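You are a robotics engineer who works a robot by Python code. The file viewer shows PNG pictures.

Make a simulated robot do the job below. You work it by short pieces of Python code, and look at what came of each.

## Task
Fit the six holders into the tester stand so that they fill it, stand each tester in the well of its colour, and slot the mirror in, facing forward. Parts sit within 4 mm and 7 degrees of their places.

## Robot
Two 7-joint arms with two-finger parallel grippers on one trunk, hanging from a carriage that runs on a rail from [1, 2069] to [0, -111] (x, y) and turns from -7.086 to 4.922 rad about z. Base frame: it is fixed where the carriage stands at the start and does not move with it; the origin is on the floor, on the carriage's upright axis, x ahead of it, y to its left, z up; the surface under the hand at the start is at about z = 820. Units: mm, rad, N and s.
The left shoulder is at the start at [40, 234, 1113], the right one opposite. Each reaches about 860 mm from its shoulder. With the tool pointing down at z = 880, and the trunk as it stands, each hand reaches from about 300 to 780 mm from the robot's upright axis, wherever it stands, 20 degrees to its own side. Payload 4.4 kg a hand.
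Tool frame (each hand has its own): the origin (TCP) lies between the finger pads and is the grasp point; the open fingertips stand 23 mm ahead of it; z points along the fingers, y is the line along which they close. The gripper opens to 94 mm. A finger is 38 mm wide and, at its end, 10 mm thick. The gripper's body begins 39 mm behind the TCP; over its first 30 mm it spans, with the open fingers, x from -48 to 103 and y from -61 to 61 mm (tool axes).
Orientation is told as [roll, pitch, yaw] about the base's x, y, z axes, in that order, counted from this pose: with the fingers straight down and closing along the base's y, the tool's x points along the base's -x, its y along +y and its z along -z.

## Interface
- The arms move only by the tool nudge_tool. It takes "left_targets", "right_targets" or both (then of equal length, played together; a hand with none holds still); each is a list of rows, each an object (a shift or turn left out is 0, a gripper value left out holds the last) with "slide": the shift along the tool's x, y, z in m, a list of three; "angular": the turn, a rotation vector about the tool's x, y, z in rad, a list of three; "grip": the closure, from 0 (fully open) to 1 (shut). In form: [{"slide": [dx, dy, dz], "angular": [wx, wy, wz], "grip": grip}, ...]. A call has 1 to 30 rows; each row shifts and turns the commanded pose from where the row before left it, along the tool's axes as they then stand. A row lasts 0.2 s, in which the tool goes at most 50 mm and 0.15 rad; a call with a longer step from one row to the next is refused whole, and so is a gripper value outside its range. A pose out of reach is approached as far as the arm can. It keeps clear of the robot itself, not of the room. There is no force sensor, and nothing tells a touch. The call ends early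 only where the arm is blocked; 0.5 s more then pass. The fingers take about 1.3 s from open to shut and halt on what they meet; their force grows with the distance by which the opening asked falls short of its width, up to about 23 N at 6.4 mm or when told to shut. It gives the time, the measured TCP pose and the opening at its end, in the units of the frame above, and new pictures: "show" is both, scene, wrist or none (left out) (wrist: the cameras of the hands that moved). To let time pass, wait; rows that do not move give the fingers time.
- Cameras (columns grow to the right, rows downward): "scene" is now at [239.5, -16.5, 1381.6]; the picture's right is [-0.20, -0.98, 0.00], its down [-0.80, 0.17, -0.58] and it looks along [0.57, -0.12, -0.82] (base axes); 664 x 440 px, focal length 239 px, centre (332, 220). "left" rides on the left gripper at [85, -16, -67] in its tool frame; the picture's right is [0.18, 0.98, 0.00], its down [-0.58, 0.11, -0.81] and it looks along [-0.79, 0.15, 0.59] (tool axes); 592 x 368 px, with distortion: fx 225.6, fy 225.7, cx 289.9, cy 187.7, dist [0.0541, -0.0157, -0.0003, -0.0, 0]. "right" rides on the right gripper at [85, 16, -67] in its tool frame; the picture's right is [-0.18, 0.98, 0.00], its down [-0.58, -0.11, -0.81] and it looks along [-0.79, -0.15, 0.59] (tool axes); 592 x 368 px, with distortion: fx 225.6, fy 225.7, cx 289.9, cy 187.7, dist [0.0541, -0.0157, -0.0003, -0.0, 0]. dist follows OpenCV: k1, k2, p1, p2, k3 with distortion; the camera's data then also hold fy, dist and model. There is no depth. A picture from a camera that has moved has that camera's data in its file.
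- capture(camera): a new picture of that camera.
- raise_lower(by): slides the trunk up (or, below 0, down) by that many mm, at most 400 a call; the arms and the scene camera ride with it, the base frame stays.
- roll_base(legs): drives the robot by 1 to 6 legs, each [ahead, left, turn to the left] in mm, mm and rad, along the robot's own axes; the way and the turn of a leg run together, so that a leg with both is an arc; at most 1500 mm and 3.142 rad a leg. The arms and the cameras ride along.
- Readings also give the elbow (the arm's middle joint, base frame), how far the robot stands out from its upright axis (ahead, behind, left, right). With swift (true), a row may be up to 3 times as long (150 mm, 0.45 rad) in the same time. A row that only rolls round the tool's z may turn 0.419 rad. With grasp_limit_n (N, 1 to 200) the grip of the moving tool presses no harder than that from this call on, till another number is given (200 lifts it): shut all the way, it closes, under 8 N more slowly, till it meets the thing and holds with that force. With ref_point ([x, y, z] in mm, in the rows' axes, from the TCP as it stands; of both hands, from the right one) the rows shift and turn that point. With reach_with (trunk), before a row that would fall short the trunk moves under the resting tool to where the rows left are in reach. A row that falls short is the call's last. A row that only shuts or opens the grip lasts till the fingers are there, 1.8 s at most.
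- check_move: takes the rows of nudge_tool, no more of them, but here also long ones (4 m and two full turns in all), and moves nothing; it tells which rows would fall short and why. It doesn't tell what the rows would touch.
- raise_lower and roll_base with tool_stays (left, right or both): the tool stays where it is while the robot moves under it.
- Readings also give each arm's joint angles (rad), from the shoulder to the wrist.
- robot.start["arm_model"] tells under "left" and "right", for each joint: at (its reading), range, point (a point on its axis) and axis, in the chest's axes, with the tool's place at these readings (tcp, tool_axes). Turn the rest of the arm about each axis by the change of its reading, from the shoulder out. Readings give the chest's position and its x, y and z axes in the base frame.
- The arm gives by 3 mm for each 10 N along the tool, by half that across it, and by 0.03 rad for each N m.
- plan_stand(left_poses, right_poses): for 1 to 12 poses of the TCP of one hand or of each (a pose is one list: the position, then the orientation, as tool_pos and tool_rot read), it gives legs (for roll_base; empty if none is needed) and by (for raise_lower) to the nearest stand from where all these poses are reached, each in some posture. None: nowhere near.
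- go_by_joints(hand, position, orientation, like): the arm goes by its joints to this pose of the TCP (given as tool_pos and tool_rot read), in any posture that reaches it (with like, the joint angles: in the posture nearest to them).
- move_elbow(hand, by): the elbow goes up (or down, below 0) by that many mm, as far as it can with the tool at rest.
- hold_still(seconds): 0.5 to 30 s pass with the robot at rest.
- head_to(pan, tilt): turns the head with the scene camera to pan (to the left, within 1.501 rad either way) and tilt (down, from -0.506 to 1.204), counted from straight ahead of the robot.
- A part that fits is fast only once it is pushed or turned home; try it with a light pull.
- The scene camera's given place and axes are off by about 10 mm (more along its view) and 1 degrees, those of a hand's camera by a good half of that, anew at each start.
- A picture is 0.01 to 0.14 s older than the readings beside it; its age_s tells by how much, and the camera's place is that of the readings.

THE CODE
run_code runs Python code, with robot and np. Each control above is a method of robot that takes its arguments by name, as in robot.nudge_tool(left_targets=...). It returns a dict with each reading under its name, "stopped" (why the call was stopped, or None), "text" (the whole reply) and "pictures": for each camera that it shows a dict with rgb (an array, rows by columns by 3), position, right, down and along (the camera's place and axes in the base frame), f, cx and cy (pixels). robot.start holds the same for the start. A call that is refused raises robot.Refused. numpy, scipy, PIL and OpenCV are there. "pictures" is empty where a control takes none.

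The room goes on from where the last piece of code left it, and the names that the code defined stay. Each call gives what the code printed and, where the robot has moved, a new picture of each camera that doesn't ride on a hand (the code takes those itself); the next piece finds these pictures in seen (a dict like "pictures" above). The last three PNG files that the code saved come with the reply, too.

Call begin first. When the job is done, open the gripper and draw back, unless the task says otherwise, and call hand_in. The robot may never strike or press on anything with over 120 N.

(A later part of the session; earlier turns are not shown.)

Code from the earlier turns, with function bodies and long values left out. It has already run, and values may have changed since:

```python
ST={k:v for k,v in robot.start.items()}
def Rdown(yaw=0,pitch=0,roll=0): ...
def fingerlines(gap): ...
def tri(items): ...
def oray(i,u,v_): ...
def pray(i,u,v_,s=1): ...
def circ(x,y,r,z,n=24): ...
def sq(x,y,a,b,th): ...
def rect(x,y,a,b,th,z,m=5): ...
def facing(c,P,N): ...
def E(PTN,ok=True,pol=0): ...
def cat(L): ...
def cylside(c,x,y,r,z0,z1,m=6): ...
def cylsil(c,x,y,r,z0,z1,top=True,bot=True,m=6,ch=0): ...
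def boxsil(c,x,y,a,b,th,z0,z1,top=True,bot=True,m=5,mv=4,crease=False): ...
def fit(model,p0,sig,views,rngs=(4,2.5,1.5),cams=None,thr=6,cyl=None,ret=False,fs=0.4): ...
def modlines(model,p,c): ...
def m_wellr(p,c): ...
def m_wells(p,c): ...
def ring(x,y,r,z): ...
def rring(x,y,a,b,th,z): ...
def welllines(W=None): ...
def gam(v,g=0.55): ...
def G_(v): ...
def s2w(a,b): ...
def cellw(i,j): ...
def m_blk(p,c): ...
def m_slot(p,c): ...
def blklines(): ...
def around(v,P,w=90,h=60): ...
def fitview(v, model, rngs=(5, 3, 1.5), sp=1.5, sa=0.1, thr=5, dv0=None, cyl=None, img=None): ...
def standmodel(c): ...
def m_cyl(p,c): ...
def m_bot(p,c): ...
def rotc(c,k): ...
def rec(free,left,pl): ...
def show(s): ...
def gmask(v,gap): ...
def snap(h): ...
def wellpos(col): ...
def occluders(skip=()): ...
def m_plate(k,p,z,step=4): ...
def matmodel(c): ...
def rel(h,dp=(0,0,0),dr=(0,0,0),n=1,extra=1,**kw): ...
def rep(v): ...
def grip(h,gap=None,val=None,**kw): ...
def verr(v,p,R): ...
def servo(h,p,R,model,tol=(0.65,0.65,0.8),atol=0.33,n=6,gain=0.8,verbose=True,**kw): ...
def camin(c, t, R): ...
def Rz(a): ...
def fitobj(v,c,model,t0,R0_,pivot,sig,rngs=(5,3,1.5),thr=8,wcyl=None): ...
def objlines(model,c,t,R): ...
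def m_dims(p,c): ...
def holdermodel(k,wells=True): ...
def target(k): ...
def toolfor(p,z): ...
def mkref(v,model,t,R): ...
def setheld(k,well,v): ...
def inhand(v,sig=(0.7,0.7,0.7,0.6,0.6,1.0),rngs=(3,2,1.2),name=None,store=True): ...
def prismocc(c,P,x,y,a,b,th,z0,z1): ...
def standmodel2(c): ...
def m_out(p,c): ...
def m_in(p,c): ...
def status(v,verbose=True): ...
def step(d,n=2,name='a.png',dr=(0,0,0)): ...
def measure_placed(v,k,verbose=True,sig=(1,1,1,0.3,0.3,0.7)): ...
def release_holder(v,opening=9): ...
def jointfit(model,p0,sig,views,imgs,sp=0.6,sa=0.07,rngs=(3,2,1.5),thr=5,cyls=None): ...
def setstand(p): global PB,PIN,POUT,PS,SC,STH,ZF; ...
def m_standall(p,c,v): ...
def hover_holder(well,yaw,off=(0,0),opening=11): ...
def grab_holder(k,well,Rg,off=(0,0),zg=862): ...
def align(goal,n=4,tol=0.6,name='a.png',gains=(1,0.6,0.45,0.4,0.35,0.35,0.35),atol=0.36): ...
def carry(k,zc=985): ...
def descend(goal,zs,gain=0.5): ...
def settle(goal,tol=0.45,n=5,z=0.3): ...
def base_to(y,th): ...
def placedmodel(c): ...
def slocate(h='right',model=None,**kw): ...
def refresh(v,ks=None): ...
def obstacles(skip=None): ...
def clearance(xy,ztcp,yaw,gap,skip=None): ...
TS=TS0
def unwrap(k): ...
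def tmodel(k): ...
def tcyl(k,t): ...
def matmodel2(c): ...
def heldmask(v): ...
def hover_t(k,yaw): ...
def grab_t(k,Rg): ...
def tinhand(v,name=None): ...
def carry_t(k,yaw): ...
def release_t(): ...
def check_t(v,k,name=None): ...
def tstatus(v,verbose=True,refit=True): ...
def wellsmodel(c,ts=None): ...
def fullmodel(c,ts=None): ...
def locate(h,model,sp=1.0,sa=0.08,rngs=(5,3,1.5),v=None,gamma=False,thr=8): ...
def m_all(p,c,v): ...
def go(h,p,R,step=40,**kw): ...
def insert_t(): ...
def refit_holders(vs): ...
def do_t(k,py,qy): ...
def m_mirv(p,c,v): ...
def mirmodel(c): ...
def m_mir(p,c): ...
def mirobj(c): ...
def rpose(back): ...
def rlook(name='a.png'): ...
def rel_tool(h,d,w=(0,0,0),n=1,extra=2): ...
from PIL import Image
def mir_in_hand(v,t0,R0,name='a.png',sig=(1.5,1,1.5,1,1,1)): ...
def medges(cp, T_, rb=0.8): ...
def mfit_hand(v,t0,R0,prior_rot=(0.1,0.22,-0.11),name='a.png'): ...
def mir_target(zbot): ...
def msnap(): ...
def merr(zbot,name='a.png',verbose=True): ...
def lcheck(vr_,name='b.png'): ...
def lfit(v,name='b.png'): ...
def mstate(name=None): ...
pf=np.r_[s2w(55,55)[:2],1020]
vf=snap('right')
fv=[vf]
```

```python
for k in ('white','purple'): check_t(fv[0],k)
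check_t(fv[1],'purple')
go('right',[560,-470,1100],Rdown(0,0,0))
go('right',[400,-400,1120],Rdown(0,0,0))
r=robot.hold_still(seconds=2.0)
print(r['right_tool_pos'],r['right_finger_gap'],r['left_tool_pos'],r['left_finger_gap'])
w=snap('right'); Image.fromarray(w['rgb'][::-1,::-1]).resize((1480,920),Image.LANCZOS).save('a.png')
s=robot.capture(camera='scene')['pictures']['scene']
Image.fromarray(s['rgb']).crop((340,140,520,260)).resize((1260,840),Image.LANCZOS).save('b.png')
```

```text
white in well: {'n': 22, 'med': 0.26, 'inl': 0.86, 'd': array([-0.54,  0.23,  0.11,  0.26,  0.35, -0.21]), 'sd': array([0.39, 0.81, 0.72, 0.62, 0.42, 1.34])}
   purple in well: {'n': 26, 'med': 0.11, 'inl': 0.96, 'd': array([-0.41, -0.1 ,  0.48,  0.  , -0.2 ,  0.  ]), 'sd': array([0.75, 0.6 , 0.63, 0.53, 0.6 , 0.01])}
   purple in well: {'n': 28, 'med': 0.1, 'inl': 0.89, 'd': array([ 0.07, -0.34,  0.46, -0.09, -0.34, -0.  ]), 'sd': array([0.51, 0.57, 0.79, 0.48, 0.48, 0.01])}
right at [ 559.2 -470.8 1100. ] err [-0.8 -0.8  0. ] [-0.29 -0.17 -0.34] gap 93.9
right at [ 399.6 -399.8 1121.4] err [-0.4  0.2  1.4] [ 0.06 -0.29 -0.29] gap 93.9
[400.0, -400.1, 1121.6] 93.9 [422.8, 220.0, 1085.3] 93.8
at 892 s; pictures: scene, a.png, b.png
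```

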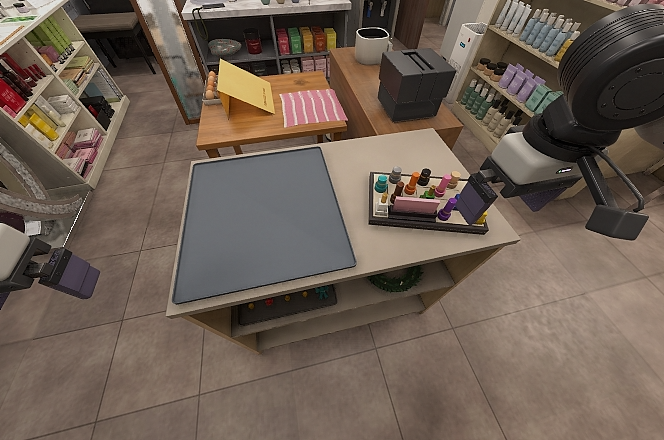

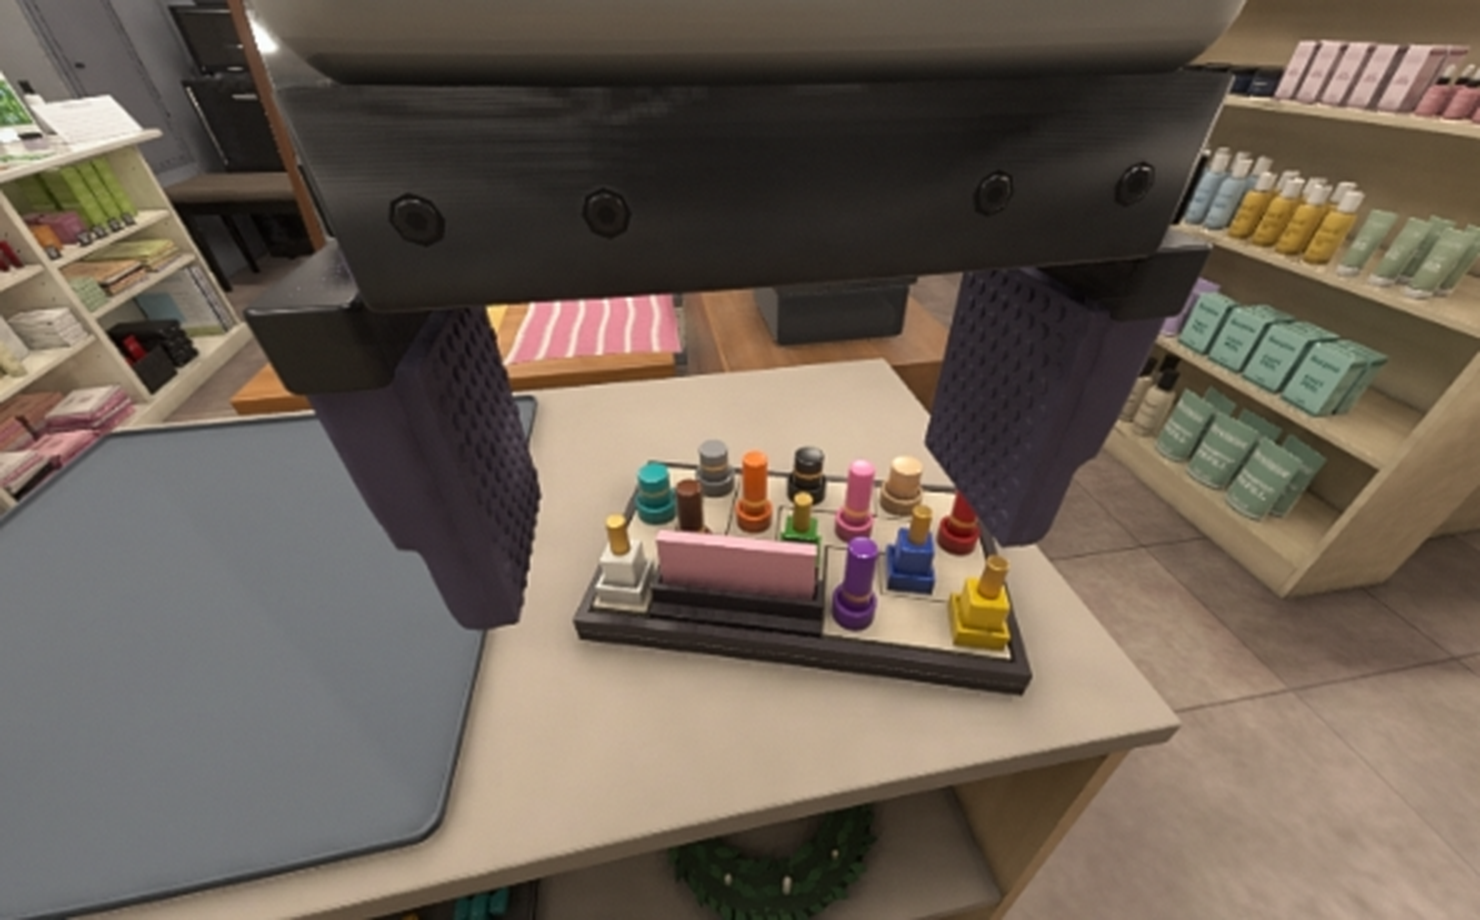

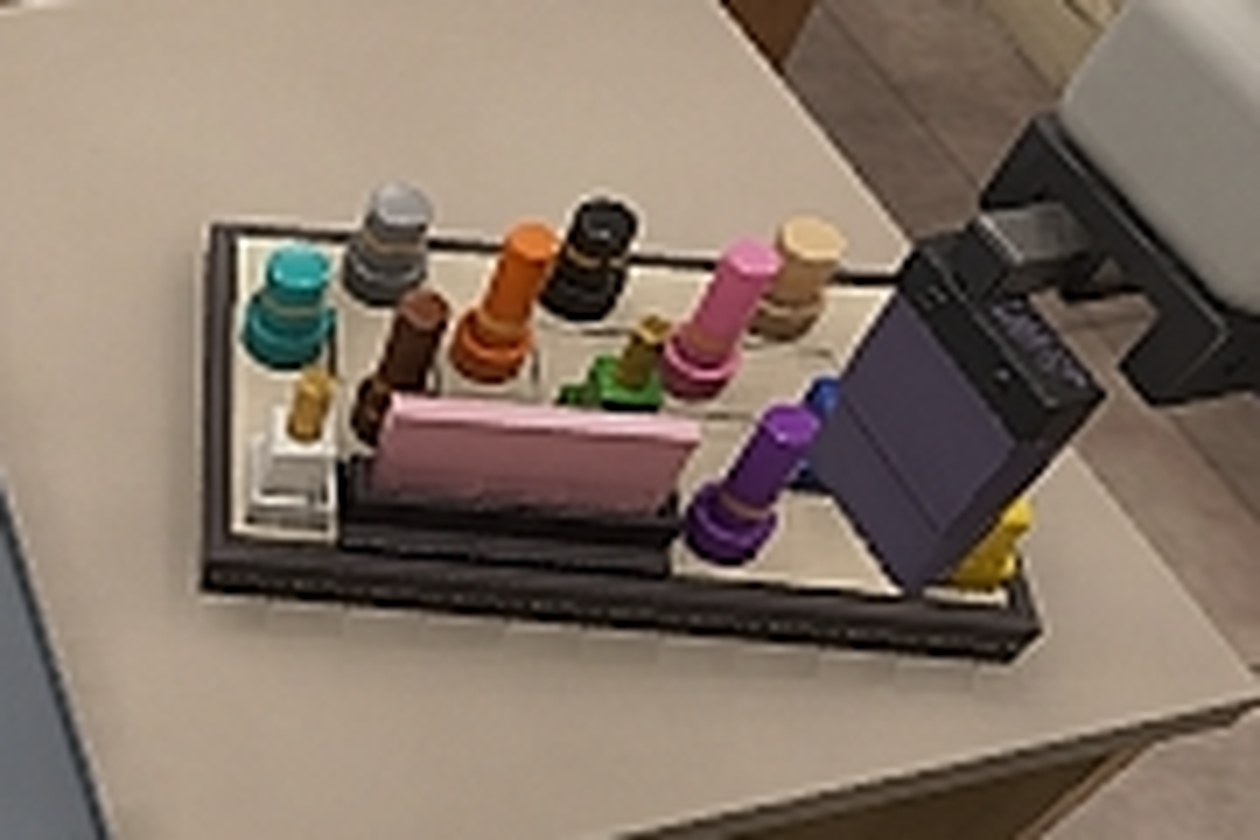

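Request:
hand_in()

```text
Handed in.
```

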